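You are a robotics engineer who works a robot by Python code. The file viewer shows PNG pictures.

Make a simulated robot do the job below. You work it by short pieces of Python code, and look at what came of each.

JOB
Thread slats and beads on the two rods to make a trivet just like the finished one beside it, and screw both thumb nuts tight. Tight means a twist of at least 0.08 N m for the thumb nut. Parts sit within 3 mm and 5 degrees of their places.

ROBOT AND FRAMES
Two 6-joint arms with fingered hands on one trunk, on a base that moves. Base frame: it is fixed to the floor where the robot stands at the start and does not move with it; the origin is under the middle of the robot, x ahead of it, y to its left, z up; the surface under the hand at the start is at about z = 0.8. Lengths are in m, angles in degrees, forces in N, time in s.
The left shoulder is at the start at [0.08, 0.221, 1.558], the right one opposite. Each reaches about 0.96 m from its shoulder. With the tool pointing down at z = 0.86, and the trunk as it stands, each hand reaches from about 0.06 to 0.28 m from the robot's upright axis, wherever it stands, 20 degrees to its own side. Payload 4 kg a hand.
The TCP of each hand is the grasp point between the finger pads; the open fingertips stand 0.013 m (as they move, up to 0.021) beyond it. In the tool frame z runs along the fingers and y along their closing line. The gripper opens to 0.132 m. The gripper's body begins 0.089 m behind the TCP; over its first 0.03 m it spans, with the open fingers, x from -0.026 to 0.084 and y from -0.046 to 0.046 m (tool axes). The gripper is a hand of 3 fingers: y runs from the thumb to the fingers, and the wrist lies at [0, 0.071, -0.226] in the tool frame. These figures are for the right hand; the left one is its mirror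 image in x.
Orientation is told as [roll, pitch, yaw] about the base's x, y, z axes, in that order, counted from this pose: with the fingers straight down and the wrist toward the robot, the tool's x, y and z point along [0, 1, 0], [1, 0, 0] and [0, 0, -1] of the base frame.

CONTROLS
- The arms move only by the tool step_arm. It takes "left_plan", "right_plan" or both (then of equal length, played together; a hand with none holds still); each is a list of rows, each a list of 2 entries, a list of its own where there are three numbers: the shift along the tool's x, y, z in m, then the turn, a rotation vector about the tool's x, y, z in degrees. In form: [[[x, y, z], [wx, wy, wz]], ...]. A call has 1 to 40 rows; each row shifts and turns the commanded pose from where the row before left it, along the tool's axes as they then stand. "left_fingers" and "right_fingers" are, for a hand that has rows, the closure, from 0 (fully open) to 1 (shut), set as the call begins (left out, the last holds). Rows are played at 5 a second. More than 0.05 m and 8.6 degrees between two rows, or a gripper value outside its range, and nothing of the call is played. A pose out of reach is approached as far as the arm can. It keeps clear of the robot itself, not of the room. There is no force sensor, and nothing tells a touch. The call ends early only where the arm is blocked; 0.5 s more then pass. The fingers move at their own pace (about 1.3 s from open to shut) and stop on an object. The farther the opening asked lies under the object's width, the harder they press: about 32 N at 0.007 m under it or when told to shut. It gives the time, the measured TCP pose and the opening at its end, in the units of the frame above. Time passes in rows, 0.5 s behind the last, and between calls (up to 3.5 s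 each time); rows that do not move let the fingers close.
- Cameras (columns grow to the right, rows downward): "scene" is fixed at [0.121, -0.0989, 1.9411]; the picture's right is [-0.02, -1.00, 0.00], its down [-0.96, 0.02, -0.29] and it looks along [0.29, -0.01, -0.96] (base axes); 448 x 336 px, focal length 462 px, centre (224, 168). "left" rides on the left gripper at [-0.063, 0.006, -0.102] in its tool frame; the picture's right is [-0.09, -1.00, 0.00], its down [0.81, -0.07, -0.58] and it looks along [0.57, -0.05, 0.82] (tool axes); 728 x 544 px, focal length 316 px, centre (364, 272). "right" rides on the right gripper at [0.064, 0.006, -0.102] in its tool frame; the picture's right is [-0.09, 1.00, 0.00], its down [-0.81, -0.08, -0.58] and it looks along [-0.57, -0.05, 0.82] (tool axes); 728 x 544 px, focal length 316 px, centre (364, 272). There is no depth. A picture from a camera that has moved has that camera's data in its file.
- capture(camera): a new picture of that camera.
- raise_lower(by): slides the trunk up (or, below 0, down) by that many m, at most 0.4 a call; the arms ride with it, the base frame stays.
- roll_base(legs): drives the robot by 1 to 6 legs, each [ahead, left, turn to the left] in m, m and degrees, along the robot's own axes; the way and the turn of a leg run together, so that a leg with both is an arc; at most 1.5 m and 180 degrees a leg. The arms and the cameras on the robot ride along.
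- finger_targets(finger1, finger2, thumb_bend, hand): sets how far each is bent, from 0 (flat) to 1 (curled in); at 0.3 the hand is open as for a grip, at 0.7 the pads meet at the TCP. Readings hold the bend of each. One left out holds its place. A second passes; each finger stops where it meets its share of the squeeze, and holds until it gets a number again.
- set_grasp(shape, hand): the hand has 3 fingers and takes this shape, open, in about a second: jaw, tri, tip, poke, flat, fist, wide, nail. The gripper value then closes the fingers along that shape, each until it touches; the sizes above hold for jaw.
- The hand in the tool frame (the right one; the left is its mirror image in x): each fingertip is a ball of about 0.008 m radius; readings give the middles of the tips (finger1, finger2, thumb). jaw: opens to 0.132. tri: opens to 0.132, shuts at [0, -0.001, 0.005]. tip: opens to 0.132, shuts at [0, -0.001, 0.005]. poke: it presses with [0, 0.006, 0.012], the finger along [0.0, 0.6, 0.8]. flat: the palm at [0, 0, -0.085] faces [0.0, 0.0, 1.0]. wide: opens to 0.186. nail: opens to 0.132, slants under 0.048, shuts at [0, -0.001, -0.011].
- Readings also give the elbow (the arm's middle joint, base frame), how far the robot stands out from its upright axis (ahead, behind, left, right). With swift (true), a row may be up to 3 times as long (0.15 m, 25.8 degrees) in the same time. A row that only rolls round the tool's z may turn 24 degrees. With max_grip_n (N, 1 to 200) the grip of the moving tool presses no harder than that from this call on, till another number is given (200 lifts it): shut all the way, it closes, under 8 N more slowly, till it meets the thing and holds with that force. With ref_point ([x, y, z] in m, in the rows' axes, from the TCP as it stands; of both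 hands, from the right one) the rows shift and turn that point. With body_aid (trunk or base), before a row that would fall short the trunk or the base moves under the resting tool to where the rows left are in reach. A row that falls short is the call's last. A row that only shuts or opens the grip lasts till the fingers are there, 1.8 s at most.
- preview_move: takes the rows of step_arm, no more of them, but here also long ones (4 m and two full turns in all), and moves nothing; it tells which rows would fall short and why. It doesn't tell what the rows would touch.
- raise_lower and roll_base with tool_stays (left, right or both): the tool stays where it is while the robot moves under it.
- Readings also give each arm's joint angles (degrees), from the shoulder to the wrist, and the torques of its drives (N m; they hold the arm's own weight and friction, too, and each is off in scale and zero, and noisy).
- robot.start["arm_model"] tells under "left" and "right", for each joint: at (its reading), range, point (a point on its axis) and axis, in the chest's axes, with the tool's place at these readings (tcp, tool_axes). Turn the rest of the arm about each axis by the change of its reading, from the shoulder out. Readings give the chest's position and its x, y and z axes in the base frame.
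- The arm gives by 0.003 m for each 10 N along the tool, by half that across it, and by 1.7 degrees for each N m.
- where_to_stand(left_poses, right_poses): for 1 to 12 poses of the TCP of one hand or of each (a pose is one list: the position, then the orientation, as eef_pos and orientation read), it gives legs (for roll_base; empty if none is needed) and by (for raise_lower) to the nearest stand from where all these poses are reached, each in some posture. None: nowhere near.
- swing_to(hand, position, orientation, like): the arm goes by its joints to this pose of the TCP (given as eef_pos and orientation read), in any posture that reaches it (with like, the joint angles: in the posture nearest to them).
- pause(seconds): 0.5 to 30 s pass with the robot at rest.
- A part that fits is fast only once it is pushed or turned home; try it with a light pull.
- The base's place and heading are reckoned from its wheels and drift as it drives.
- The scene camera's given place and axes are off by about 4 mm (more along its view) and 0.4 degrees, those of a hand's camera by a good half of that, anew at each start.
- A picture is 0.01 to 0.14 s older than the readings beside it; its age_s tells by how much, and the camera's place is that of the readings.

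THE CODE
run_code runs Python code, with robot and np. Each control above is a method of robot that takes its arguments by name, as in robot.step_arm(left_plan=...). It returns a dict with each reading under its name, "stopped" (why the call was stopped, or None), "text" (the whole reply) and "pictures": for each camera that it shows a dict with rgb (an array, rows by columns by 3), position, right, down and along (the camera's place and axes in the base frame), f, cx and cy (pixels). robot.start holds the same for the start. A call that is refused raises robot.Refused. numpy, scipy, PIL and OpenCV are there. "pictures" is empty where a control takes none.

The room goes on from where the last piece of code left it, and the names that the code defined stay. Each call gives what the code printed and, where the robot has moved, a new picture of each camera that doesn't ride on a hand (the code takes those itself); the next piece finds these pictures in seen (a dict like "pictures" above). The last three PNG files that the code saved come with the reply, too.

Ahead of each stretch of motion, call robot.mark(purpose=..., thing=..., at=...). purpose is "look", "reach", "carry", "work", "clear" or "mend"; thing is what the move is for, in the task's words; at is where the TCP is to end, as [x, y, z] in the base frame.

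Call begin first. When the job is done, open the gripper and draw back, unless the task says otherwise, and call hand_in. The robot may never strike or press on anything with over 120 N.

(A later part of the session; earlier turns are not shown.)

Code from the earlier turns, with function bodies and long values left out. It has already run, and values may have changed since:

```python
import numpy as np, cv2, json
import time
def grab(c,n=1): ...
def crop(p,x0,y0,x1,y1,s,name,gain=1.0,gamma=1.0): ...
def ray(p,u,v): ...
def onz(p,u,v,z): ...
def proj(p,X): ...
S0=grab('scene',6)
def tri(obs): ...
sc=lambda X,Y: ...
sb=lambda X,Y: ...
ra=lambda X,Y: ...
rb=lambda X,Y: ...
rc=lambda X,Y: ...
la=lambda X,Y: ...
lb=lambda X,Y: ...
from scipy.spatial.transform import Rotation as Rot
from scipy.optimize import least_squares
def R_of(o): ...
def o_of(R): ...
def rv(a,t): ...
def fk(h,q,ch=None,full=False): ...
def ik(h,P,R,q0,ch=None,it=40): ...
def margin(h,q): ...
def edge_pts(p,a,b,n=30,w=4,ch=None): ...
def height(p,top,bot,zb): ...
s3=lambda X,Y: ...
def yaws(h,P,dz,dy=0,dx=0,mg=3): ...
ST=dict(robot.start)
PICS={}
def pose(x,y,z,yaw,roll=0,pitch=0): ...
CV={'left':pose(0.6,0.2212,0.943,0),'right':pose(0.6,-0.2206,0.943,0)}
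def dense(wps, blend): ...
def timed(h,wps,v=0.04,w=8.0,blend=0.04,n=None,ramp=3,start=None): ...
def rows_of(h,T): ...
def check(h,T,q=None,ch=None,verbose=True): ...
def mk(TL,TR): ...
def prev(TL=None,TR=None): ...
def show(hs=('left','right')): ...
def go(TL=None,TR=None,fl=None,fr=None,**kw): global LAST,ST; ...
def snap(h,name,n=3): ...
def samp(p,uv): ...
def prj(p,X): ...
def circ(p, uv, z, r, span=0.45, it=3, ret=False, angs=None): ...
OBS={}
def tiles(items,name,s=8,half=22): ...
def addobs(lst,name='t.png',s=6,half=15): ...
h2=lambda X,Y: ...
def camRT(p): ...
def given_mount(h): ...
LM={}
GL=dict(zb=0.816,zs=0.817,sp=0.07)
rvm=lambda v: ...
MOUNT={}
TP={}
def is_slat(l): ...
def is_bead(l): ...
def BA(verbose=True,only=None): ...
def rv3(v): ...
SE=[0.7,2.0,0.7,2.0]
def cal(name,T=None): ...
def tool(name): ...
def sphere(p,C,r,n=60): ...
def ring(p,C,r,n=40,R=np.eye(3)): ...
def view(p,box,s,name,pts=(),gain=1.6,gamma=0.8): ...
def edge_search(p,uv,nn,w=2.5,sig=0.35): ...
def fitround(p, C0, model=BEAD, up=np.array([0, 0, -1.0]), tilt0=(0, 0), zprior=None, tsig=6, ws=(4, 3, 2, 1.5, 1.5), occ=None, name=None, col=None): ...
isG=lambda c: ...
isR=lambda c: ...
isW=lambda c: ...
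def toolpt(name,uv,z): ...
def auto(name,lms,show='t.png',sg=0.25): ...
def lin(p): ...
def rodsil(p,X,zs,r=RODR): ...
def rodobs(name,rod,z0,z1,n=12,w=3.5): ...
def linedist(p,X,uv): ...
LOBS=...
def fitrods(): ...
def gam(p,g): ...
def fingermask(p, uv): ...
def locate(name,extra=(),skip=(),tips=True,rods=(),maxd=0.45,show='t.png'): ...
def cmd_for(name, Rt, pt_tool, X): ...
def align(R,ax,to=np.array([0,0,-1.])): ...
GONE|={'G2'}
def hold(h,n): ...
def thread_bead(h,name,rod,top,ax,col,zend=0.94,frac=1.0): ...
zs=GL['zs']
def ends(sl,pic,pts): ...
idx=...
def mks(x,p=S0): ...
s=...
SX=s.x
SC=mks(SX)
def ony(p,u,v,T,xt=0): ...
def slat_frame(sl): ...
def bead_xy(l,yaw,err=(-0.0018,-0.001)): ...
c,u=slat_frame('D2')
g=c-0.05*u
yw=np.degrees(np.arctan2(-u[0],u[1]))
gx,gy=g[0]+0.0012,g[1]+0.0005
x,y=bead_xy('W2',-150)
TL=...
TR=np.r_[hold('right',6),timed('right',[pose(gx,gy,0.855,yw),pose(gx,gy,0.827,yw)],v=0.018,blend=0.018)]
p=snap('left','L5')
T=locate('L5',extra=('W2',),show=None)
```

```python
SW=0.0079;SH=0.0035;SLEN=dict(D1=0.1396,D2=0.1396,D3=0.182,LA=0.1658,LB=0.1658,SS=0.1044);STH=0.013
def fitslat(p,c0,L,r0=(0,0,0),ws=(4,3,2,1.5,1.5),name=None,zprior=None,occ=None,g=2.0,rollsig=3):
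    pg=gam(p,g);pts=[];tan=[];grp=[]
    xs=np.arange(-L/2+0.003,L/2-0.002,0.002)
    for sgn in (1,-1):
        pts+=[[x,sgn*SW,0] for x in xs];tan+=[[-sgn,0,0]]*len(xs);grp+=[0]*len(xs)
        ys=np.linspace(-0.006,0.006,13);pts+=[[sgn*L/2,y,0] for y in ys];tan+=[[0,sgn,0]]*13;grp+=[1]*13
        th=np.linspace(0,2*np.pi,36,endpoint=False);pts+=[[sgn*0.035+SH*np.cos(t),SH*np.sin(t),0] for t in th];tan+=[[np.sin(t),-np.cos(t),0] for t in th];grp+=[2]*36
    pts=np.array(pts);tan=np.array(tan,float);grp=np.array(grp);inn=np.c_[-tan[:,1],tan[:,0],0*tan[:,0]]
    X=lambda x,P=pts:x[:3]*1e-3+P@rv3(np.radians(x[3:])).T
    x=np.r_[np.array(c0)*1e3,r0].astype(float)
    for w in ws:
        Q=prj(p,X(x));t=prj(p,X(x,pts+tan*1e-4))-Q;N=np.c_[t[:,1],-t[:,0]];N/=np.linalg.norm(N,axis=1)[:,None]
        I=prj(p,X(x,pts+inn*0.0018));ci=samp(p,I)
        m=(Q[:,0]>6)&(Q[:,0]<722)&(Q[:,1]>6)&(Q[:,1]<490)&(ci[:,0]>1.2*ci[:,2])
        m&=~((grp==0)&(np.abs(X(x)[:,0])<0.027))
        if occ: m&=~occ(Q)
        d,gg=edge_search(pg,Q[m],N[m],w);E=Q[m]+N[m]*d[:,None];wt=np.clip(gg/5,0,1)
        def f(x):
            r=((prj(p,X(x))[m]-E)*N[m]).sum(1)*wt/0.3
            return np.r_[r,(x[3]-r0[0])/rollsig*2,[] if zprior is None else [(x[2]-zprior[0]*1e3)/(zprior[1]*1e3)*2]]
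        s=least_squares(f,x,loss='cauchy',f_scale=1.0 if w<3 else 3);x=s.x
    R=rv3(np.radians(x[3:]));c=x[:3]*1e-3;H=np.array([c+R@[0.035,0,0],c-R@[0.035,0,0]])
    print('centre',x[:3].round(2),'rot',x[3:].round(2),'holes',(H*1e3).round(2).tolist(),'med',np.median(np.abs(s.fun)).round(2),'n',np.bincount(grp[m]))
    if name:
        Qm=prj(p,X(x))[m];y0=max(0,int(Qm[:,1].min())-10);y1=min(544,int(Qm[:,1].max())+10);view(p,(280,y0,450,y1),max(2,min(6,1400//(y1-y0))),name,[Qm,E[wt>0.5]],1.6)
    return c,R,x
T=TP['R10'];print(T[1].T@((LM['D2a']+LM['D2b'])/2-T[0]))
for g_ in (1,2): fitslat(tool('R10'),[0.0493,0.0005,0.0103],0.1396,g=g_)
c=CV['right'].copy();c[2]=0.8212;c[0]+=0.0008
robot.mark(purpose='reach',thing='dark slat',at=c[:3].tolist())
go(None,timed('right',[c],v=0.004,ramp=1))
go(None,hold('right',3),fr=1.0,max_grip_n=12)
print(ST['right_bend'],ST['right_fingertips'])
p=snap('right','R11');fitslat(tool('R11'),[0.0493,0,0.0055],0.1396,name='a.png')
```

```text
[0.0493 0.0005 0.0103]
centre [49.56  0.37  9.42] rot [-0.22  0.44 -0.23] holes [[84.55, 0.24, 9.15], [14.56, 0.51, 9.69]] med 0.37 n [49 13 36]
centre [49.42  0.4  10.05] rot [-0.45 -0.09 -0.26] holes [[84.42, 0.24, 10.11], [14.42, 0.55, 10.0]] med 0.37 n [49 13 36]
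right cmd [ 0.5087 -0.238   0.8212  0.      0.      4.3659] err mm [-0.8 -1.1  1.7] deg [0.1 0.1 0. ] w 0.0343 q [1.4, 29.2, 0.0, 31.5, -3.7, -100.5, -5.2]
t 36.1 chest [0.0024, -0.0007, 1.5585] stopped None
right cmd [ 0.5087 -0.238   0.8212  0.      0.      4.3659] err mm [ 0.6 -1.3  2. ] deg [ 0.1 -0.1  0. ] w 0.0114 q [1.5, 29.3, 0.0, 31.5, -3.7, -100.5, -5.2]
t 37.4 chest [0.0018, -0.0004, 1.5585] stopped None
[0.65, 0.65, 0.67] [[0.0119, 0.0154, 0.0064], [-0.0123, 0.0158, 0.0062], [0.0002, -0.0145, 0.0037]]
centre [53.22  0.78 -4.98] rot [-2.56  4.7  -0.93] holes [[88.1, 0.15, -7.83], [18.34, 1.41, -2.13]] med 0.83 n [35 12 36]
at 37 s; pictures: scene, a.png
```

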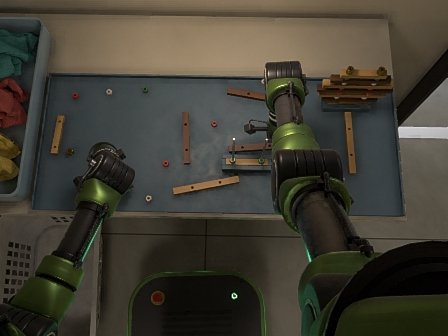

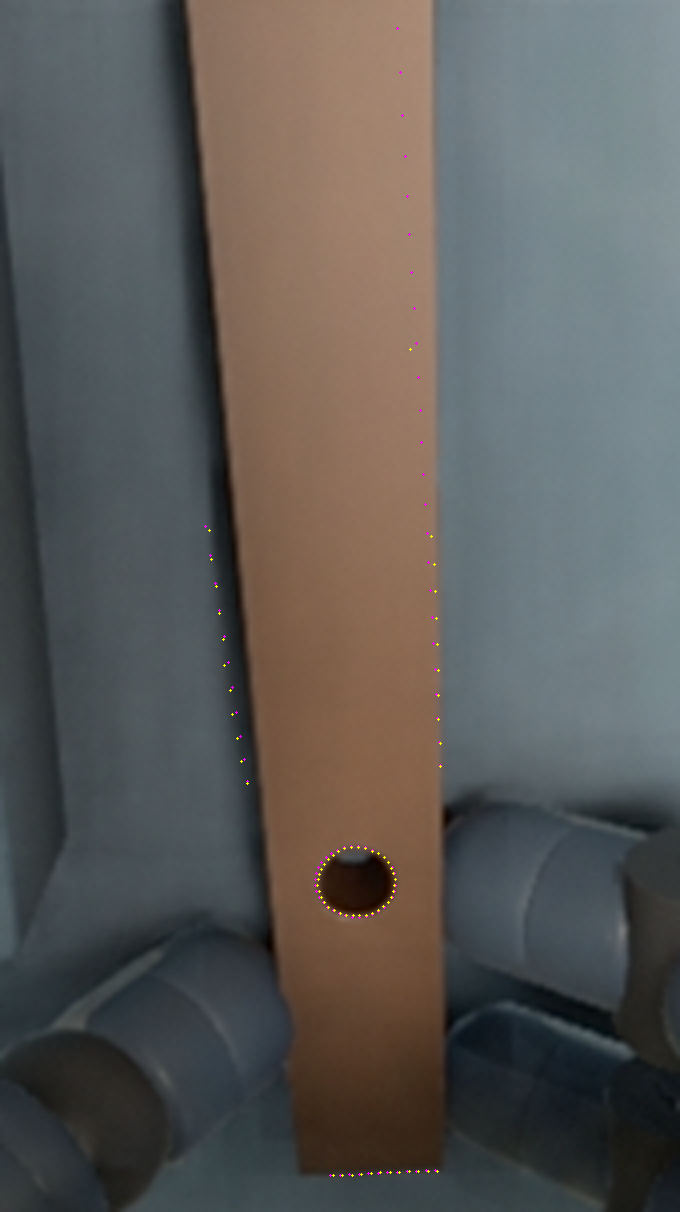

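```python
import inspect
def wood(p):
    q=dict(p);a=p['f32'];w=np.clip((a[:,:,0]-a[:,:,2])/(a[:,:,0]+a[:,:,2]+8),-0.0,0.16)*400;q['f32']=np.stack([w]*3,-1);return q
def fitslat(p,c0,L,r0=(0,0,0),ws=(16,10,5,3,1.5,1.5),name=None,zprior=None,occ=None,g=2.0,rollsig=3):
    pg=gam(p,g);pw=wood(p);pts=[];tan=[];grp=[]
    xs=np.arange(-L/2+0.003,L/2-0.002,0.002)
    for sgn in (1,-1):
        pts+=[[x,sgn*SW,0] for x in xs];tan+=[[-sgn,0,0]]*len(xs);grp+=[0]*len(xs)
        ys=np.linspace(-0.006,0.006,13);pts+=[[sgn*L/2,y,0] for y in ys];tan+=[[0,sgn,0]]*13;grp+=[1]*13
        th=np.linspace(0,2*np.pi,36,endpoint=False);pts+=[[sgn*0.035+SH*np.cos(t),SH*np.sin(t),0] for t in th];tan+=[[np.sin(t),-np.cos(t),0] for t in th];grp+=[2]*36
    pts=np.array(pts);tan=np.array(tan,float);grp=np.array(grp);inn=np.c_[-tan[:,1],tan[:,0],0*tan[:,0]]
    X=lambda x,P=pts:x[:3]*1e-3+P@rv3(np.radians(x[3:])).T
    x=np.r_[np.array(c0)*1e3,r0].astype(float);x00=x.copy()
    for w in ws:
        Q=prj(p,X(x));t=prj(p,X(x,pts+tan*1e-4))-Q;N=np.c_[t[:,1],-t[:,0]];N/=np.linalg.norm(N,axis=1)[:,None]
        I=prj(p,X(x,pts+inn*0.0018));ci=samp(p,I)
        m=(Q[:,0]>6)&(Q[:,0]<722)&(Q[:,1]>6)&(Q[:,1]<490)
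        if w<6: m&=(ci[:,0]>1.15*ci[:,2])
        else: m&=grp==0
        m&=~((grp==0)&(np.abs(X(x)[:,0])<0.03))
        if occ: m&=~occ(Q)
        d,gg=edge_search(pw if w>=6 else pg,Q[m],N[m],w);E=Q[m]+N[m]*d[:,None];wt=np.clip(gg/5,0,1)
        def f(x):
            r=((prj(p,X(x))[m]-E)*N[m]).sum(1)*wt/0.3
            if w>=6: return np.r_[r,(x-x00)[[0,2,3,4]]*50]
            return np.r_[r,(x[3]-r0[0])/rollsig*2,[] if zprior is None else [(x[2]-zprior[0]*1e3)/(zprior[1]*1e3)*2]]
        s=least_squares(f,x,loss='cauchy' if w<6 else 'soft_l1',f_scale=1.0 if w<3 else 3);x=s.x
    R=rv3(np.radians(x[3:]));c=x[:3]*1e-3;H=np.array([c+R@[0.035,0,0],c-R@[0.035,0,0]])
    print('centre',x[:3].round(2),'rot',x[3:].round(2),'holes',(H*1e3).round(2).tolist(),'med',np.median(np.abs(s.fun)).round(2),'n',np.bincount(grp[m]))
    if name:
        Qm=prj(p,X(x))[m];y0=max(0,int(Qm[:,1].min())-10);y1=min(544,int(Qm[:,1].max())+10);view(p,(280,y0,450,y1),max(2,min(6,1400//(y1-y0))),name,[Qm,E[wt>0.5]],1.6)
    return c,R,x
fitslat(tool('R11'),[0.0493,0,0.0055],0.1396,name='a.png')
GONE|={'D2'}
c=CV['right']
TR=timed('right',[pose(c[0]+0.004,c[1],0.85,c[5]),pose(0.56,-0.225,0.885,20),pose(0.575,-0.20,0.93,60),pose(0.57,-0.18,1.0,110),pose(0.53,-0.14,1.045,150),pose(0.4655,-0.1125,1.04,177.3)],v=0.025,blend=[0.015,0.03,0.04,0.04,0.04])
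prev(None,TR);Q=check('right',TR)
def slat_clear(T,c,L,hand='right'):
    out=[]
    for t in T:
        R=R_of(t[3:]);P_=np.array([t[:3]+R@(np.array(c)+[s,0,0.013]) for s in np.linspace(-L/2,L/2,30)])
        cam=t[:3]+R@np.array([0.07*(1 if hand=='right' else -1),0.005,-0.085])
        d=min(min(np.hypot(np.linalg.norm(P_[:,:2]-LM[r][:2],axis=1),np.maximum(0,P_[:,2]-0.997))) for r in ('tipL','tipR'))
        dc=min(np.hypot(np.linalg.norm(cam[:2]-LM[r][:2]),max(0,cam[2]-0.997)) for r in ('tipL','tipR'))
        out.append((d,dc))
    return np.array(out)
print(np.c_[TR[:,[0,1,2,5]],slat_clear(TR,[0.049,0,0.005],0.14),Q[:,5:]].round(3))
```

```text
centre [49.59  2.38  5.63] rot [ 0.22 -0.1   1.75] holes [[84.58, 3.45, 5.69], [14.61, 1.31, 5.57]] med 0.41 n [46 13 36]
right 26 rows; min margin 6.7 at 6 [  -5.   32.    0.   43.  -22. -108.  -34.] end [ -19.   -5.    0.  116.  -15.  -73. -158.]
every row is in reach
right fingertips at the last pose, as now bent (base frame): [[0.447, -0.124, 1.035], [0.449, -0.1, 1.035], [0.479, -0.113, 1.037]]
right 26 rows; min margin 6.7 at 6 [  -5.   32.    0.   43.  -22. -108.  -34.] end [ -19.   -5.    0.  116.  -15.  -73. -158.]
[[   0.51    -0.238    0.828    4.366    0.038    0.057  -99.836   -4.966]
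 [   0.512   -0.238    0.842    4.588    0.04     0.059 -104.492   -5.429]
 [   0.524   -0.235    0.858    8.149    0.045    0.067 -107.083   -8.252]
 [   0.543   -0.229    0.873   14.818    0.051    0.075 -106.924  -13.315]
 [   0.556   -0.224    0.886   22.662    0.048    0.076 -107.349  -19.677]
 [   0.563   -0.219    0.896   30.506    0.04     0.074 -107.976  -26.446]
 [   0.567   -0.214    0.906   38.35     0.031    0.07  -108.327  -33.508]
 [   0.57    -0.209    0.915   46.193    0.02     0.066 -108.242  -40.776]
 [   0.571   -0.204    0.924   54.037    0.014    0.064 -107.722  -48.221]
 [   0.573   -0.2      0.934   61.881    0.017    0.065 -106.731  -55.759]
 [   0.573   -0.197    0.944   69.725    0.028    0.066 -105.279  -63.316]
 [   0.573   -0.193    0.955   77.569    0.028    0.067 -103.409  -70.847]
 [   0.572   -0.19     0.966   85.413    0.016    0.071 -101.184  -78.33 ]
 [   0.571   -0.186    0.976   93.257    0.005    0.077  -98.689  -85.701]
 [   0.569   -0.182    0.987  101.101    0.006    0.085  -96.028  -92.924]
 [   0.566   -0.177    0.997  108.945    0.016    0.093  -93.303 -100.024]
 [   0.561   -0.172    1.007  116.789    0.023    0.102  -90.608 -107.026]
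 [   0.555   -0.165    1.016  124.633    0.028    0.11   -88.034 -113.946]
 [   0.547   -0.158    1.025  132.477    0.031    0.118  -85.651 -120.783]
 [   0.538   -0.15     1.033  140.321    0.035    0.124  -83.366 -127.544]
 [   0.527   -0.142    1.038  148.165    0.036    0.129  -81.143 -134.227]
 [   0.513   -0.134    1.042  156.009    0.035    0.131  -78.96  -140.818]
 [   0.497   -0.126    1.042  163.853    0.032    0.131  -76.752 -147.289]
 [   0.481   -0.119    1.041  170.577    0.028    0.13   -74.841 -152.782]
 [   0.471   -0.115    1.04   175.059    0.026    0.129  -73.67  -156.511]
 [   0.466   -0.112    1.04   177.3      0.025    0.129  -73.121 -158.398]]
at 37 s; pictures: scene, a.png
```

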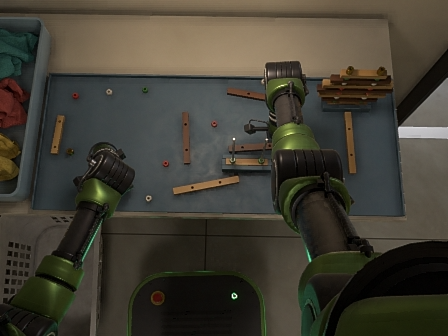

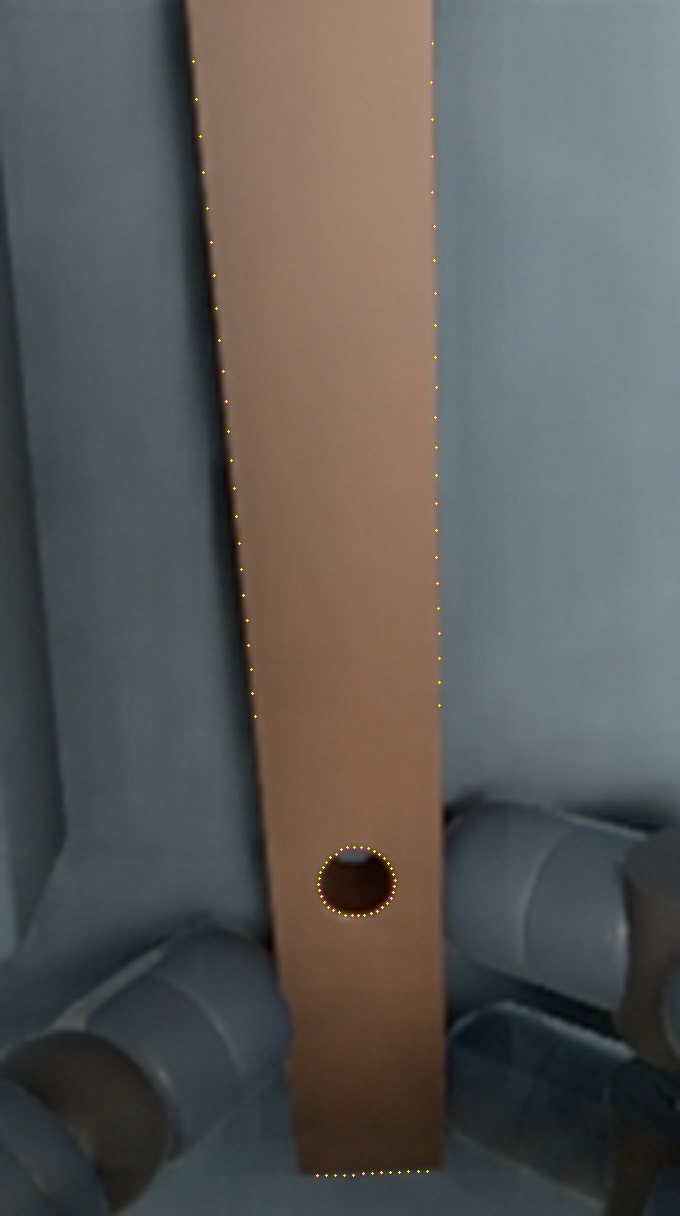

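```python
def is_bead(l): return len(l)==2 and l[0] in 'GWRB' and l[1].isdigit()
addobs([('R9','B1',h2(411,314)),('R9','B2',h2(683,529)),('R10','B2',h2(668,805)),('R0','B2',rc(231,157)[1:]),('R10','D3b',h2(1372,513)),('R9','LBa',h2(883,729)),('R10','LBa',h2(849,933)),('R10','LBb',h2(665,932)),
  ('L5','D1b',h2(618,906)),('L5','D1a',h2(775,953)),('R5','G1',h2(615,739))],name='t.png')
OBS.pop(('R5','G1'))
p=cal('L4');OBS['L4','tipR']=(329.5,327.4,0.5)
def BA(verbose=True,only=None):
    from scipy.sparse import lil_matrix
    GM={h:given_mount(h) for h in ('left','right')}
    obs={k:v for k,v in OBS.items() if only is None or k[0] in only}
    pics=sorted({k[0] for k in obs});lms=sorted({k[1] for k in obs}|{'tipL','tipR'})
    for (pc,l),o in obs.items():
        if l not in LM: LM[l]=onz(cal(pc),o[0],o[1],0.817)
    ip={k:15+6*i for i,k in enumerate(pics)};il={k:15+6*len(pics)+3*i for i,k in enumerate(lms)}
    x0=np.zeros(15+6*len(pics)+3*len(lms));x0[12:15]=[GL['zb']*1e3,GL['zs']*1e3,GL['sp']*1e3]
    for l in lms:x0[il[l]:il[l]+3]=LM[l]*1e3
    pre={}
    for i,h in enumerate(('left','right')):
        x0[6*i:6*i+3]=(MOUNT[h][0]-GM[h][0])*1e3;x0[6*i+3:6*i+6]=Rot.from_matrix(MOUNT[h][1]@GM[h][1].T).as_rotvec()*1e3
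    for k in pics:
        p=PICS[k];h=p['hand'];c,R=camRT(p);Rc=R@GM[h][1].T;Re=R_of(p['ori'])
        pre[k]=(p['eef'],Re,c-Rc@GM[h][0],Rot.from_matrix(Rc@Re.T).as_rotvec())
        if k in TP: x0[ip[k]:ip[k]+3]=(TP[k][0]-p['eef'])*1e3;x0[ip[k]+3:ip[k]+6]=Rot.from_matrix(TP[k][1]@Re.T).as_rotvec()*1e3
    by={k:[(l,o) for (pc,l),o in obs.items() if pc==k] for k in pics}
    lby={k:[(l,o) for (pc,l),o in LOBS.items() if pc==k and len(o)] for k in pics}
    def unpack(x):
        M={h:(GM[h][0]+x[6*i:6*i+3]*1e-3,rv3(x[6*i+3:6*i+6]*1e-3)@GM[h][1]) for i,h in enumerate(('left','right'))}
        T={k:(pre[k][0]+x[ip[k]:ip[k]+3]*1e-3,rv3(x[ip[k]+3:ip[k]+6]*1e-3)@pre[k][1]) for k in pics}
        return M,T
    def f(x,det=False):
        M,T=unpack(x);r=[x[0:3]/2.3,x[3:6]/4.2,x[6:9]/2.3,x[9:12]/4.2,[(x[14]-70)/0.2,(x[12]-816.8)/0.1,(x[13]-817)/10]];D={}
        for k in pics:
            d=x[ip[k]:ip[k]+6];p=PICS[k]
            r+=[d[:3]/SE[0],d[3:]/SE[1],(T[k][0]-pre[k][2])*1e3/SE[2],(d[3:]-pre[k][3]*1e3)/SE[3]]
            m=M[p['hand']];c=T[k][0]+T[k][1]@m[0];R=T[k][1]@m[1]
            X=np.array([x[il[l]:il[l]+3] for l,o in by[k]])*1e-3;O=np.array([o for l,o in by[k]])
            Y=(X-c)@R;e=Y[:,:2]/Y[:,2:]*p['f']+[p['cx'],p['cy']]-O[:,:2]
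            if det:
                for (l,o),ee in zip(by[k],e):D[k,l]=ee
            r.append((e/O[:,2:]).ravel())
            q=dict(position=c,right=R[:,0],down=R[:,1],along=R[:,2],f=p['f'],cx=p['cx'],cy=p['cy'])
            for l,uv in lby[k]:
                e=linedist(q,x[il[l]:il[l]+3]*1e-3,uv);r.append(e/0.25/np.sqrt(max(1,len(uv)/2)))
                if det: D[k,l+'line']=np.array([np.median(e),0])
        for l in lms:
            X=x[il[l]:il[l]+3]
            if is_bead(l): r.append([(X[2]-x[12])/0.1])
            elif is_slat(l):
                r.append([(X[2]-x[13])/0.1])
                if l[2]=='a' and l[:2]+'b' in il: r.append([(np.linalg.norm(X-x[il[l[:2]+'b']:il[l[:2]+'b']+3])-x[14])/0.1])
            else: r.append((X-LM[l]*1e3)/50)
        A,B=x[il['tipL']:il['tipL']+3],x[il['tipR']:il['tipR']+3];r.append([(A[2]-B[2])/0.1,(np.linalg.norm(A-B)-x[14])/0.1])
        return D if det else np.concatenate(r)
    s=least_squares(f,x0,loss='soft_l1',f_scale=1.5,x_scale=1,max_nfev=12);x=s.x
    M,T=unpack(x);MOUNT.update(M);TP.update(T);GL.update(zb=x[12]*1e-3,zs=x[13]*1e-3,sp=x[14]*1e-3)
    for l in lms: LM[l]=x[il[l]:il[l]+3]*1e-3
    sd=np.sqrt(np.diag(np.linalg.inv(s.jac.T@s.jac)))
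    D=f(x,True)
    print('GL',{k:round(float(v),4) for k,v in GL.items()},'rms',np.sqrt(np.mean(np.square(list(D.values())))),'big',{k:v.round(1).tolist() for k,v in D.items() if np.abs(v).max()>0.5})
    print('mount',M['left'][0],x[:6].round(1),M['right'][0],x[6:12].round(1),sd[:12].round(1))
    print('tips',LM['tipL'],LM['tipR'])
    if verbose:
        for l in lms: print(l,LM[l][:2],end=' | ')
t0=time.time();SE=[0.55,1.5,0.55,1.5];BA();print(time.time()-t0)
c=CV['right']
TR=timed('right',[pose(c[0]+0.004,c[1],0.85,c[5]),pose(0.575,-0.22,0.885,14),pose(0.615,-0.19,0.935,52),pose(0.61,-0.17,1.01,112),pose(0.54,-0.135,1.05,152),pose(0.4667,-0.1127,1.045,179),pose(0.4667,-0.1127,1.027,179)],v=0.028,blend=[0.015,0.03,0.04,0.04,0.04,0.012])
prev(None,TR);print(slat_clear(TR,[0.049,0,0.005],0.14).T.round(3))
```

```text
R9 B1 [205.69 157.43] d 6.35 e 0.04
R9 B2 [341.66 265.31] d 6.25 e 0.05
R10 B2 [333.91 402.93] d 5.97 e 0.05
R0 B2 [257.97 309.5 ] d 5.61 e 0.16
R10 D3b [686.2  257.28] d 6.77 e 0.06
R9 LBa [441.65 364.95] d 6.38 e 0.09
R10 LBa [424.65 466.67] d 6.47 e 0.12
R10 LBb [332.62 466.05] d 5.91 e 0.18
L5 D1b [309.2  453.54] d 6.59 e 0.09
L5 D1a [387.73 476.88] d 6.45 e 0.15
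R5 G1 [307.4  369.85] d 4.14 e 0.17
GL {'zb': 0.8168, 'zs': 0.8176, 'sp': 0.07} rms 0.0902015077225426 big {('L4i', 'tipR'): [-0.6, -0.1]}
mount [-0.0633  0.0073 -0.1015] [0.9 1.6 0.6 2.7 0.1 0.9] [ 0.0669  0.0037 -0.102 ] [ 3.3 -1.8 -0.4 -0.9 -0.1 -4.8] [0.3 0.3 0.3 1.  1.  1.1 0.2 0.2 0.3 0.7 0.9 1.1]
tips [ 0.4632 -0.1274  0.9961] [ 0.4602 -0.1973  0.9961]
B1 [ 0.4291 -0.2909] | B2 [ 0.4847 -0.3484] | D1a [ 0.5719 -0.009 ] | D1b [ 0.502  -0.0112] | D2a [ 0.5003 -0.1539] | D2b [ 0.5057 -0.2236] | D3a [ 0.6545 -0.1755] | D3b [ 0.6394 -0.2438] | G2 [0.4873 0.0758] | G3 [ 0.5809 -0.1997] | G4 [ 0.4242 -0.2519] | LAa [ 0.4029 -0.0255] | LAb [ 0.4146 -0.0945] | LBa [ 0.5483 -0.4311] | LBb [ 0.4783 -0.4295] | R1 [0.6625 0.2835] | R2 [0.3684 0.183 ] | R3 [0.4678 0.0417] | R4 [ 0.5728 -0.0832] | SSa [0.5882 0.3179] | SSb [0.5186 0.3245] | W1 [0.6711 0.1945] | W2 [0.4328 0.1557] | W3 [0.3784 0.0833] | W4 [ 0.6902 -0.2183] | tipL [ 0.4632 -0.1274] | tipR [ 0.4602 -0.1973] | 4.93696665763855
right 27 rows; min margin 8.8 at 2 [   0.   31.    0.   35.   -5. -106.   -7.] end [ -19.   -6.    0.  114.  -13.  -70. -160.]
every row is in reach
right fingertips at the last pose, as now bent (base frame): [[0.449, -0.125, 1.022], [0.449, -0.101, 1.022], [0.48, -0.113, 1.024]]
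[[0.038 0.041 0.054 0.07  0.078 0.076 0.07  0.063 0.054 0.047 0.042 0.042 0.047 0.039 0.032 0.031 0.034 0.039 0.044 0.048 0.05  0.048 0.044 0.037 0.032 0.02
  0.013]
 [0.057 0.06  0.073 0.087 0.097 0.099 0.099 0.098 0.098 0.098 0.099 0.102 0.107 0.11  0.113 0.118 0.122 0.127 0.131 0.134 0.137 0.139 0.139 0.136 0.134 0.124
  0.116]]
at 37 s; pictures: scene, t.png
```

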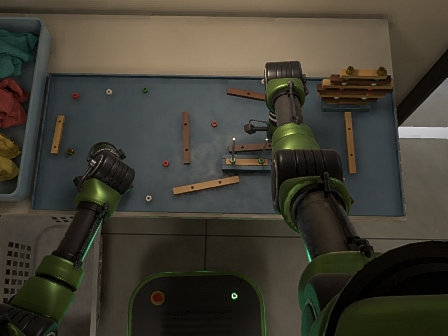

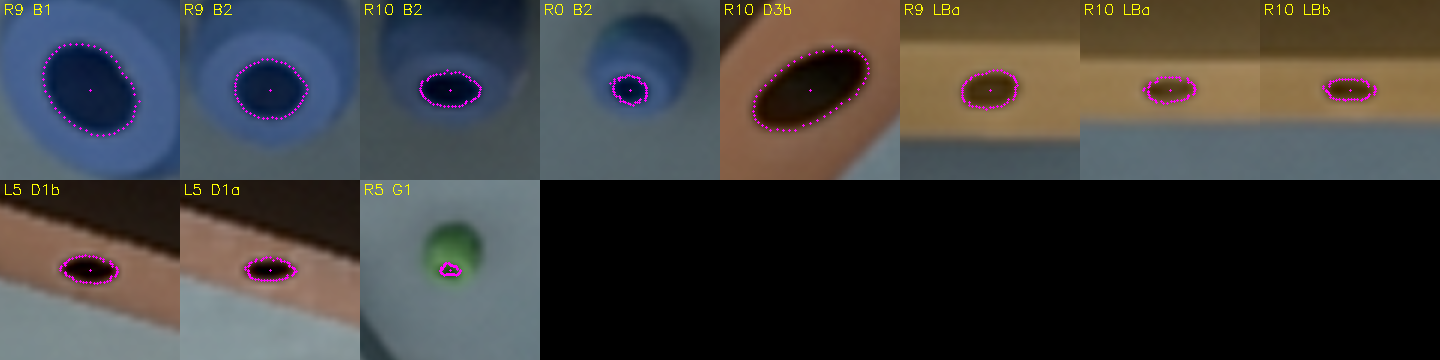

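```python
robot.mark(purpose='carry',thing='dark slat',at=[0.4667,-0.1127,1.027])
c=CV['right']
go(None,timed('right',[pose(c[0]+0.003,c[1],0.85,c[5])],v=0.014,ramp=2))
print(ST['right_bend'],ST['right_fingertips'])
p=snap('right','R12');sc_,sR,sx=fitslat(tool('R12'),[0.0496,0.0024,0.0056],0.1396,r0=(0,0,1.75),name='a.png')
if abs(sx[4])<2.5 and abs(sx[3])<6:
    TR=timed('right',[pose(0.575,-0.22,0.885,14),pose(0.615,-0.19,0.935,52),pose(0.61,-0.17,1.01,112),pose(0.54,-0.135,1.05,152),pose(0.4667,-0.1127,1.045,179),pose(0.4667,-0.1127,1.028,179)],v=0.028,blend=[0.03,0.04,0.04,0.04,0.012])
    go(None,TR)
    p=snap('right','R13');view(p,(0,0,728,544),2,'b.png',gain=1.4)
    T=locate('R13',skip=('tipL','tipR'),show=None)
    sc_,sR,sx=fitslat(tool('R13'),sc_,0.1396,r0=sx[3:],name='a.png')
```

```text
right cmd [ 0.5117 -0.238   0.85    0.      0.      4.3659] err mm [-2.5 -0.7  1.5] deg [0.1 0.  0. ] w 0.0133 q [1.4, 24.9, 0.0, 44.3, -3.9, -109.0, -5.8]
t 38.6 chest [0.0023, -0.0008, 1.5584] stopped None
[0.66, 0.66, 0.67] [[0.0115, 0.015, 0.0045], [-0.0123, 0.0151, 0.0053], [0.0003, -0.0133, 0.0032]]
centre [49.7   2.77  4.57] rot [ 3.35 -0.15  1.57] holes [[84.69, 3.73, 4.69], [14.71, 1.82, 4.45]] med 0.4 n [46 13 36]
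right cmd [  0.4667  -0.1127   1.028    0.       0.     179.    ] err mm [-1.5  1.9  1.2] deg [0.1 0.1 0.1] w 0.0129 q [-19.2, -6.3, 0.0, 115.1, -13.4, -71.2, -159.8]
t 44.3 chest [0.0021, 0.0004, 1.5588] stopped None
R13 ['W4', 'D3a', 'LAb', 'D1a', 'R4'] max res 0.7 d [-0.2 -0.2 -0.3 -0.3  0.4 -0.1] sd [0.29 0.28 0.27] true-cmd [-1.45  0.97  0.92] [0.12 0.22 0.05]
centre [49.72  2.82  5.34] rot [ 2.68 -1.02  2.32] holes [[84.69, 4.22, 6.0], [14.76, 1.42, 4.69]] med 0.37 n [46 13 36]
at 44 s; pictures: scene, b.png, a.png
```

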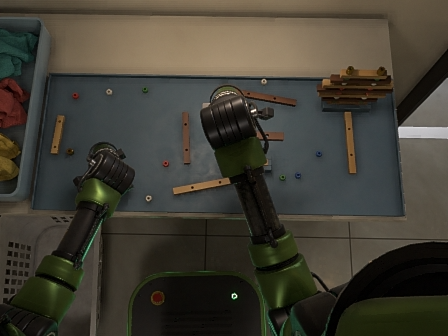

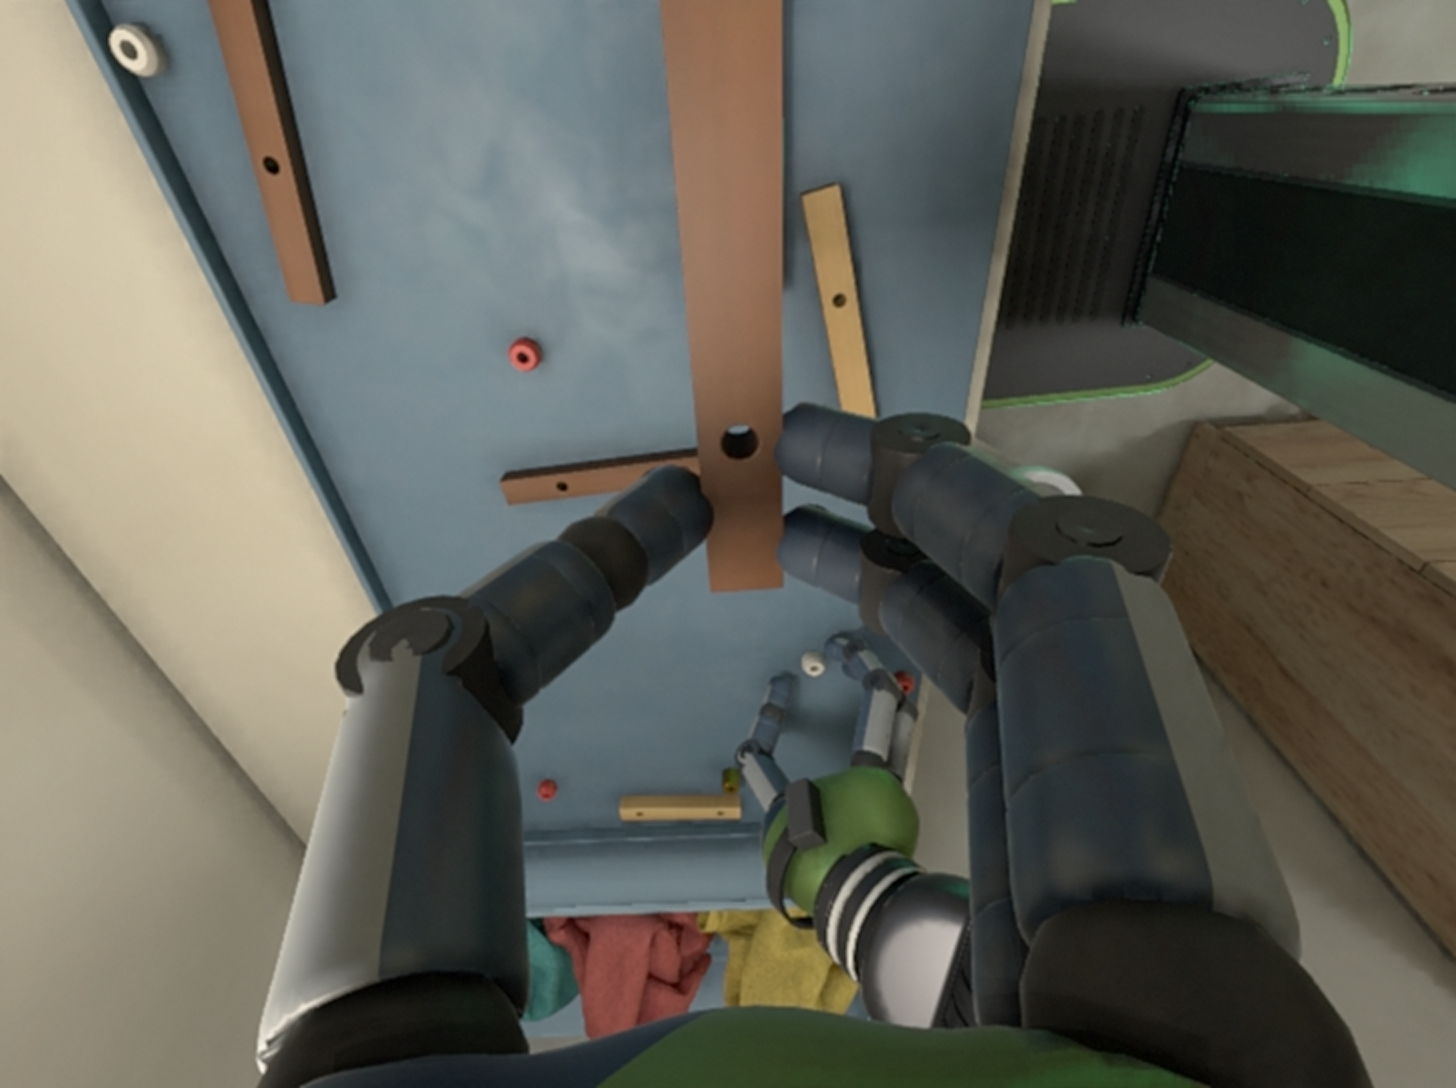

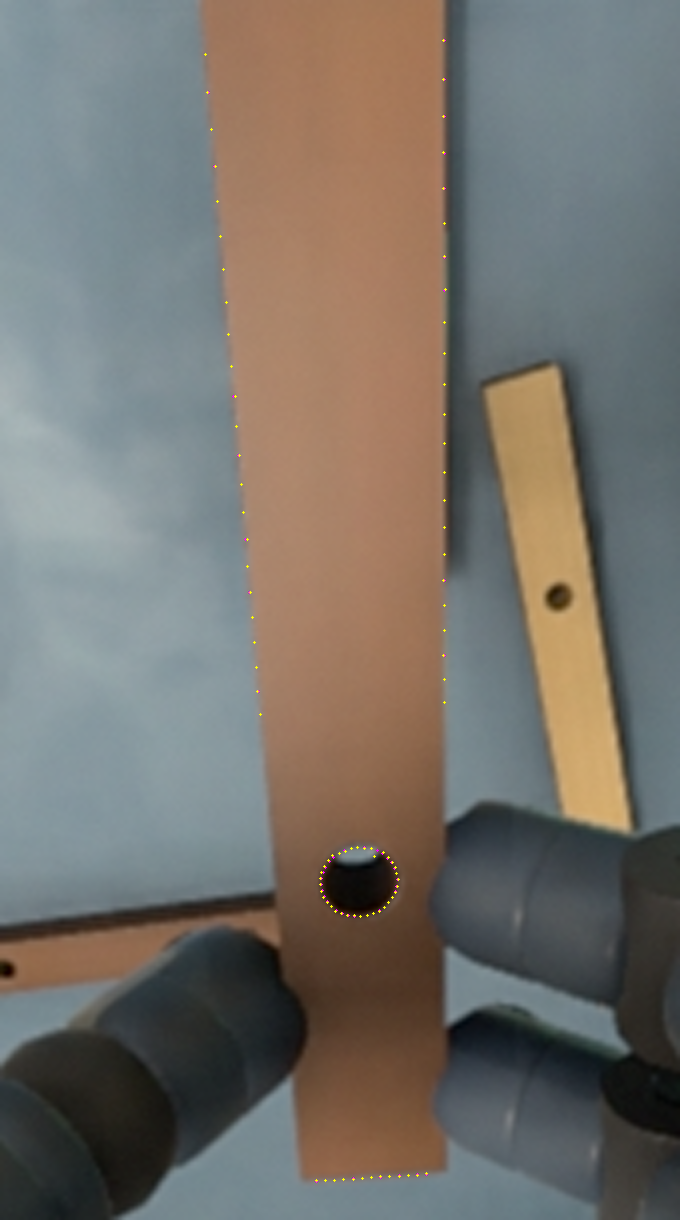

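```python
def slat_report(name,c,R):
    T=TP[name];out=[]
    for sg in (1,-1):
        B=T[0]+T[1]@(c+R@[sg*0.035,0,STH]);rod=min(('tipL','tipR'),key=lambda r:np.linalg.norm(LM[r]-B));out.append((B-LM[rod])*1e3);print(rod,out[-1].round(2),end=' ')
    print('normal',(T[1]@R[:,2]).round(3));return np.array(out)
def slat_cmd(name,c,R,gap,frac=1.0):
    T=TP[name];u=LM['tipL']-LM['tipR'];u[2]=0;u/=np.linalg.norm(u)
    if (T[1]@R[:,0])@u<0:u=-u
    z=np.array([0,0,-1.]);Rs=np.c_[u,np.cross(z,u),z]
    return cmd_for(name,Rs@R.T,c+R@[0,0,STH],(LM['tipL']+LM['tipR'])/2+[0,0,gap])
slat_report('R13',sc_,sR)
tgt=slat_cmd('R13',sc_,sR,0.0025);print(tgt)
TR=timed('right',[tgt],v=0.004,w=1.5,ramp=1);check('right',TR)
robot.mark(purpose='carry',thing='dark slat',at=tgt[:3].tolist())
go(None,TR)
p=snap('right','R14');T=locate('R14',skip=('tipL','tipR'),show='t.png')
sc_,sR,sx=fitslat(tool('R14'),sc_,0.1396,r0=sx[3:],name='a.png');slat_report('R14',sc_,sR)
p=cal('R14');view(p,(340,195,400,245),16,'b.png',[ring(p,LM['tipL'],0.0018)],2)
```

```text
tipR [ 0.02  1.24 13.69] tipL [ 0.91  1.21 15.13] normal [ 0.044  0.018 -0.999]
[  0.4664  -0.1135   1.015    1.0847  -2.4808 179.7233]
right 4 rows; min margin 10.8 at 3 [ -19.   -4.    0.  111.  -13.  -71. -161.] end [ -19.   -4.    0.  111.  -13.  -71. -161.]
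right cmd [  0.4664  -0.1135   1.015    1.0847  -2.4808 179.7233] err mm [-0.3  0.2  1.4] deg [-0.   0.1 -0.1] w 0.013 q [-19.2, -5.1, 0.0, 112.3, -13.3, -72.0, -160.6]
t 45.6 chest [0.0021, 0.0005, 1.5587] stopped None
R14 ['W4', 'D3a', 'LAb', 'R4'] max res 0.4 d [-0.7  0.9  0.   1.   1.1 -0.5] sd [0.33 0.33 0.27] true-cmd [-1.18  0.45  1.67] [ 0.03  0.18 -0.17]
centre [49.98  2.77  4.65] rot [ 2.14 -0.72  2.25] holes [[84.95, 4.14, 5.12], [15.01, 1.41, 4.19]] med 0.33 n [46 13 36]
tipR [-0.06 -0.85  4.26] tipL [ 0.13 -0.83  3.78] normal [-0.009 -0.006 -1.   ]
at 46 s; pictures: scene, t.png, a.png, b.png
```

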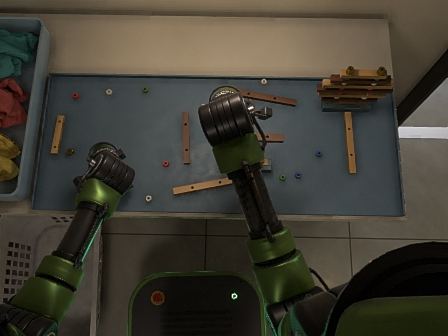

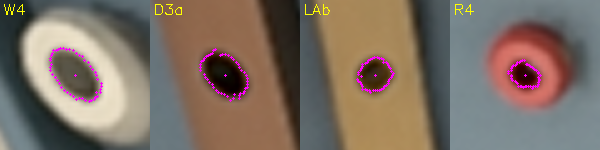

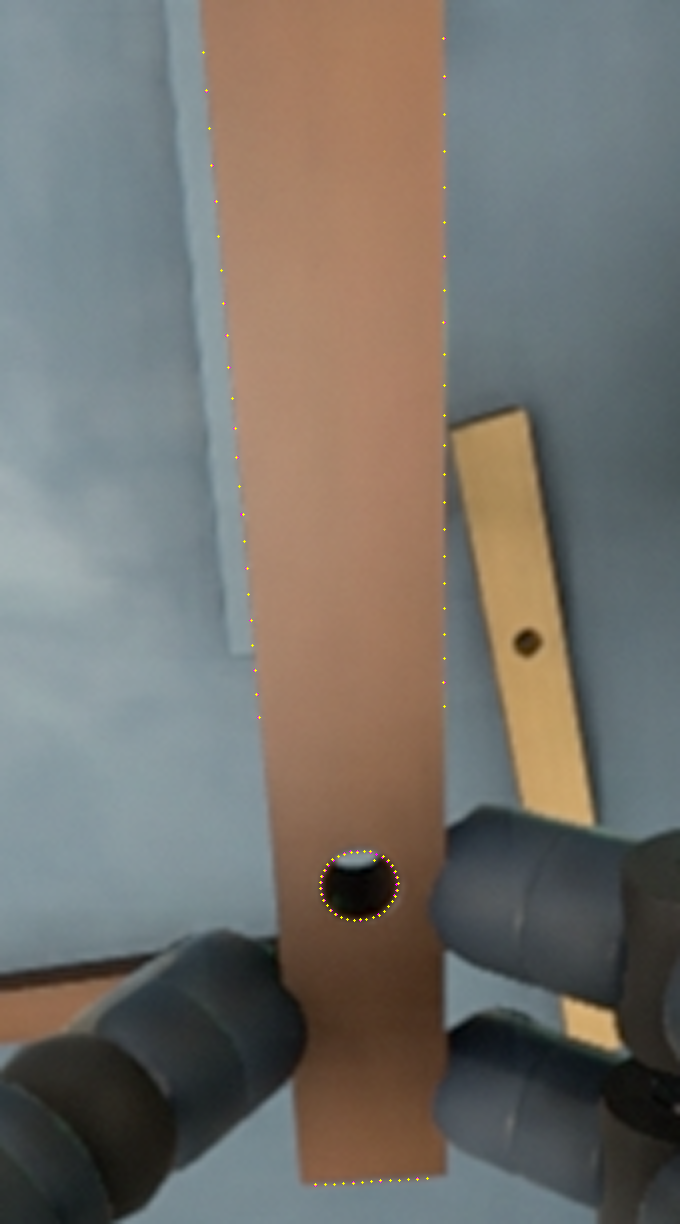

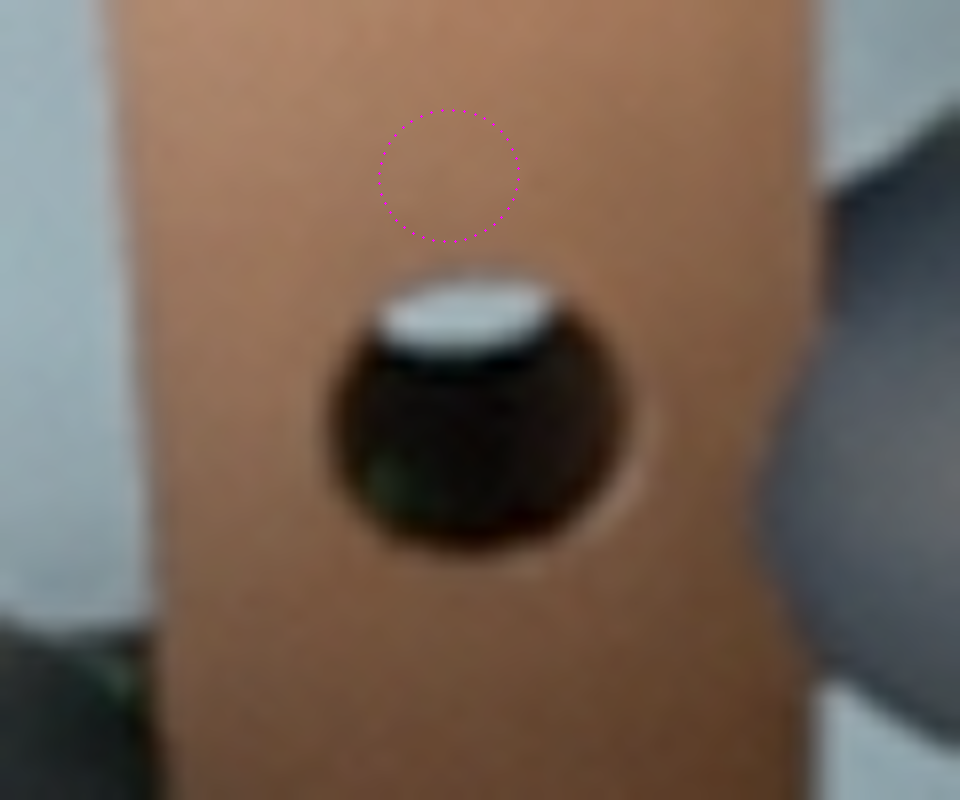

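```python
c=CV['right'].copy();c[1]+=0.0006
w1=c.copy();w1[2]-=0.001;w2=c.copy();w2[2]-=0.011
TR=timed('right',[w1,w2],v=0.0025,blend=0.0005,ramp=1)
robot.mark(purpose='carry',thing='dark slat',at=w2[:3].tolist())
go(None,TR);print(ST['right_joint torques'],ST['right_bend'])
p=snap('right','R15');T=locate('R15',skip=('tipL','tipR'),show=None)
sc2,sR2,sx2=fitslat(tool('R15'),sc_,0.1396,r0=sx[3:],name='a.png');slat_report('R15',sc2,sR2)
p=cal('R15');view(p,(340,195,400,245),16,'b.png',[ring(p,LM['tipL'],0.0018)],2)
```

```text
right cmd [  0.4664  -0.1129   1.004    1.0847  -2.4808 179.7233] err mm [-1.8  0.8  1.4] deg [-0.   0.1 -0.1] w 0.013 q [-19.3, -5.5, 0.0, 110.7, -13.5, -70.1, -160.1]
t 47.1 chest [0.002, 0.0005, 1.5587] stopped None
[1.82, 6.75, -1.1, 5.97, -0.78, 0.39, 0.5] [0.66, 0.66, 0.67]
R15 ['W4', 'D3a', 'W2', 'LAb', 'R4'] max res 0.6 d [-0.5 -0.4  0.2 -0.6  0.3 -1.2] sd [0.28 0.25 0.23] true-cmd [-1.89  0.78  1.01] [-0.05  0.11 -0.22]
centre [50.12  2.66  4.88] rot [ 1.69 -1.06  2.05] holes [[85.09, 3.9, 5.55], [15.15, 1.42, 4.22]] med 0.52 n [46 13 36]
tipR [-0.68 -0.01 -7.72] tipL [-0.67  0.02 -7.89] normal [-0.015 -0.002 -1.   ]
at 47 s; pictures: scene, a.png, b.png
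```

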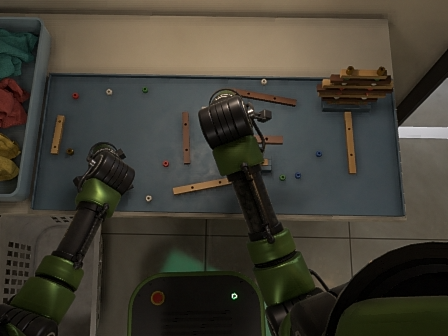

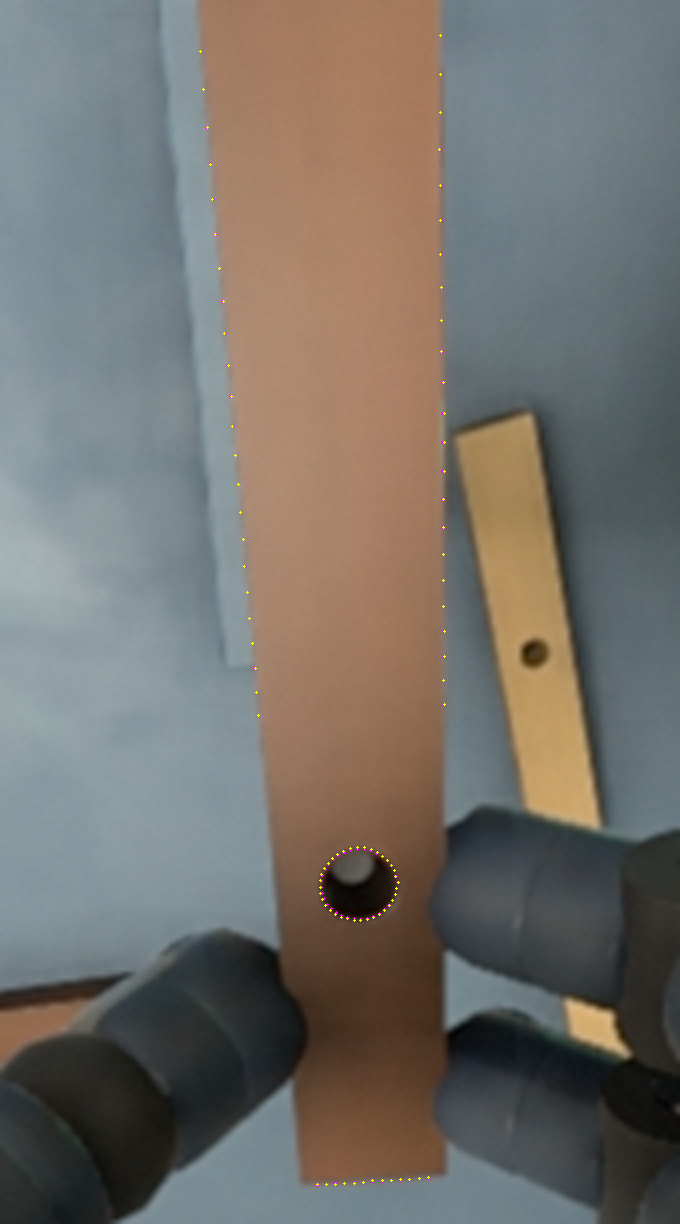

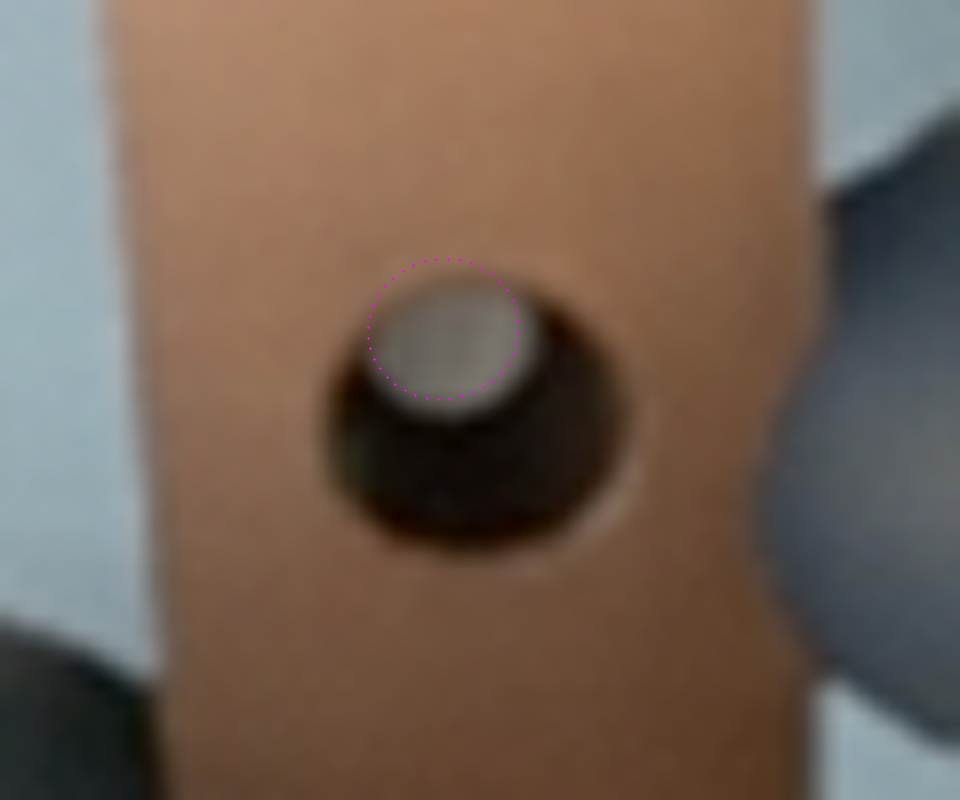

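```python
ZG={'left':0.8225,'right':0.8222}   # true TCP height at which the tips just stand on the tray
def grasp_cmd(name,l,off=(0,0.0015),dz=-0.0005):
    h=PICS[name]['hand'];T=TP[name];c=PICS[name]['cmd'].copy()
    X=LM[l]-T[1]@[off[0],off[1],0];c[:2]+=X[:2]-T[0][:2];c[2]+=ZG[h]+dz-T[0][2];return c
cl=grasp_cmd('L5','W2');print(cl)
c=CV['right'].copy();c[2]=0.936;c[0]+=0.0004
TR=timed('right',[c],v=0.014);check('right',TR)
robot.mark(purpose='carry',thing='dark slat',at=c[:3].tolist())
go(timed('left',[cl],v=0.002,ramp=1),TR)
p=snap('right','R16',1);view(p,(0,0,728,544),2,'a.png',gain=1.4)
```

```text
[   0.4349    0.158     0.8221    0.        0.     -150.    ]
right 8 rows; min margin 11.5 at 0 [ -19.   -5.    0.  109.  -13.  -69. -161.] end [ -19.   -5.    0.   99.  -14.  -58. -158.]
left cmd [   0.4349    0.158     0.8221    0.        0.     -150.    ] err mm [-0.9 -0.4 -0.1] deg [-0.   0.1 -0.3] w 0.0334 q [-18.7, -7.3, 0.0, 81.0, -37.9, -51.3, -113.1]
right cmd [  0.4668  -0.1129   0.936    1.0847  -2.4808 179.7233] err mm [-1.9 -1.   0.5] deg [-0.   0.1 -0. ] w 0.013 q [-19.2, -6.0, 0.0, 99.7, -14.8, -59.0, -157.1]
t 49.2 chest [0.0018, 0.0004, 1.5588] stopped None
at 49 s; pictures: scene, a.png
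```

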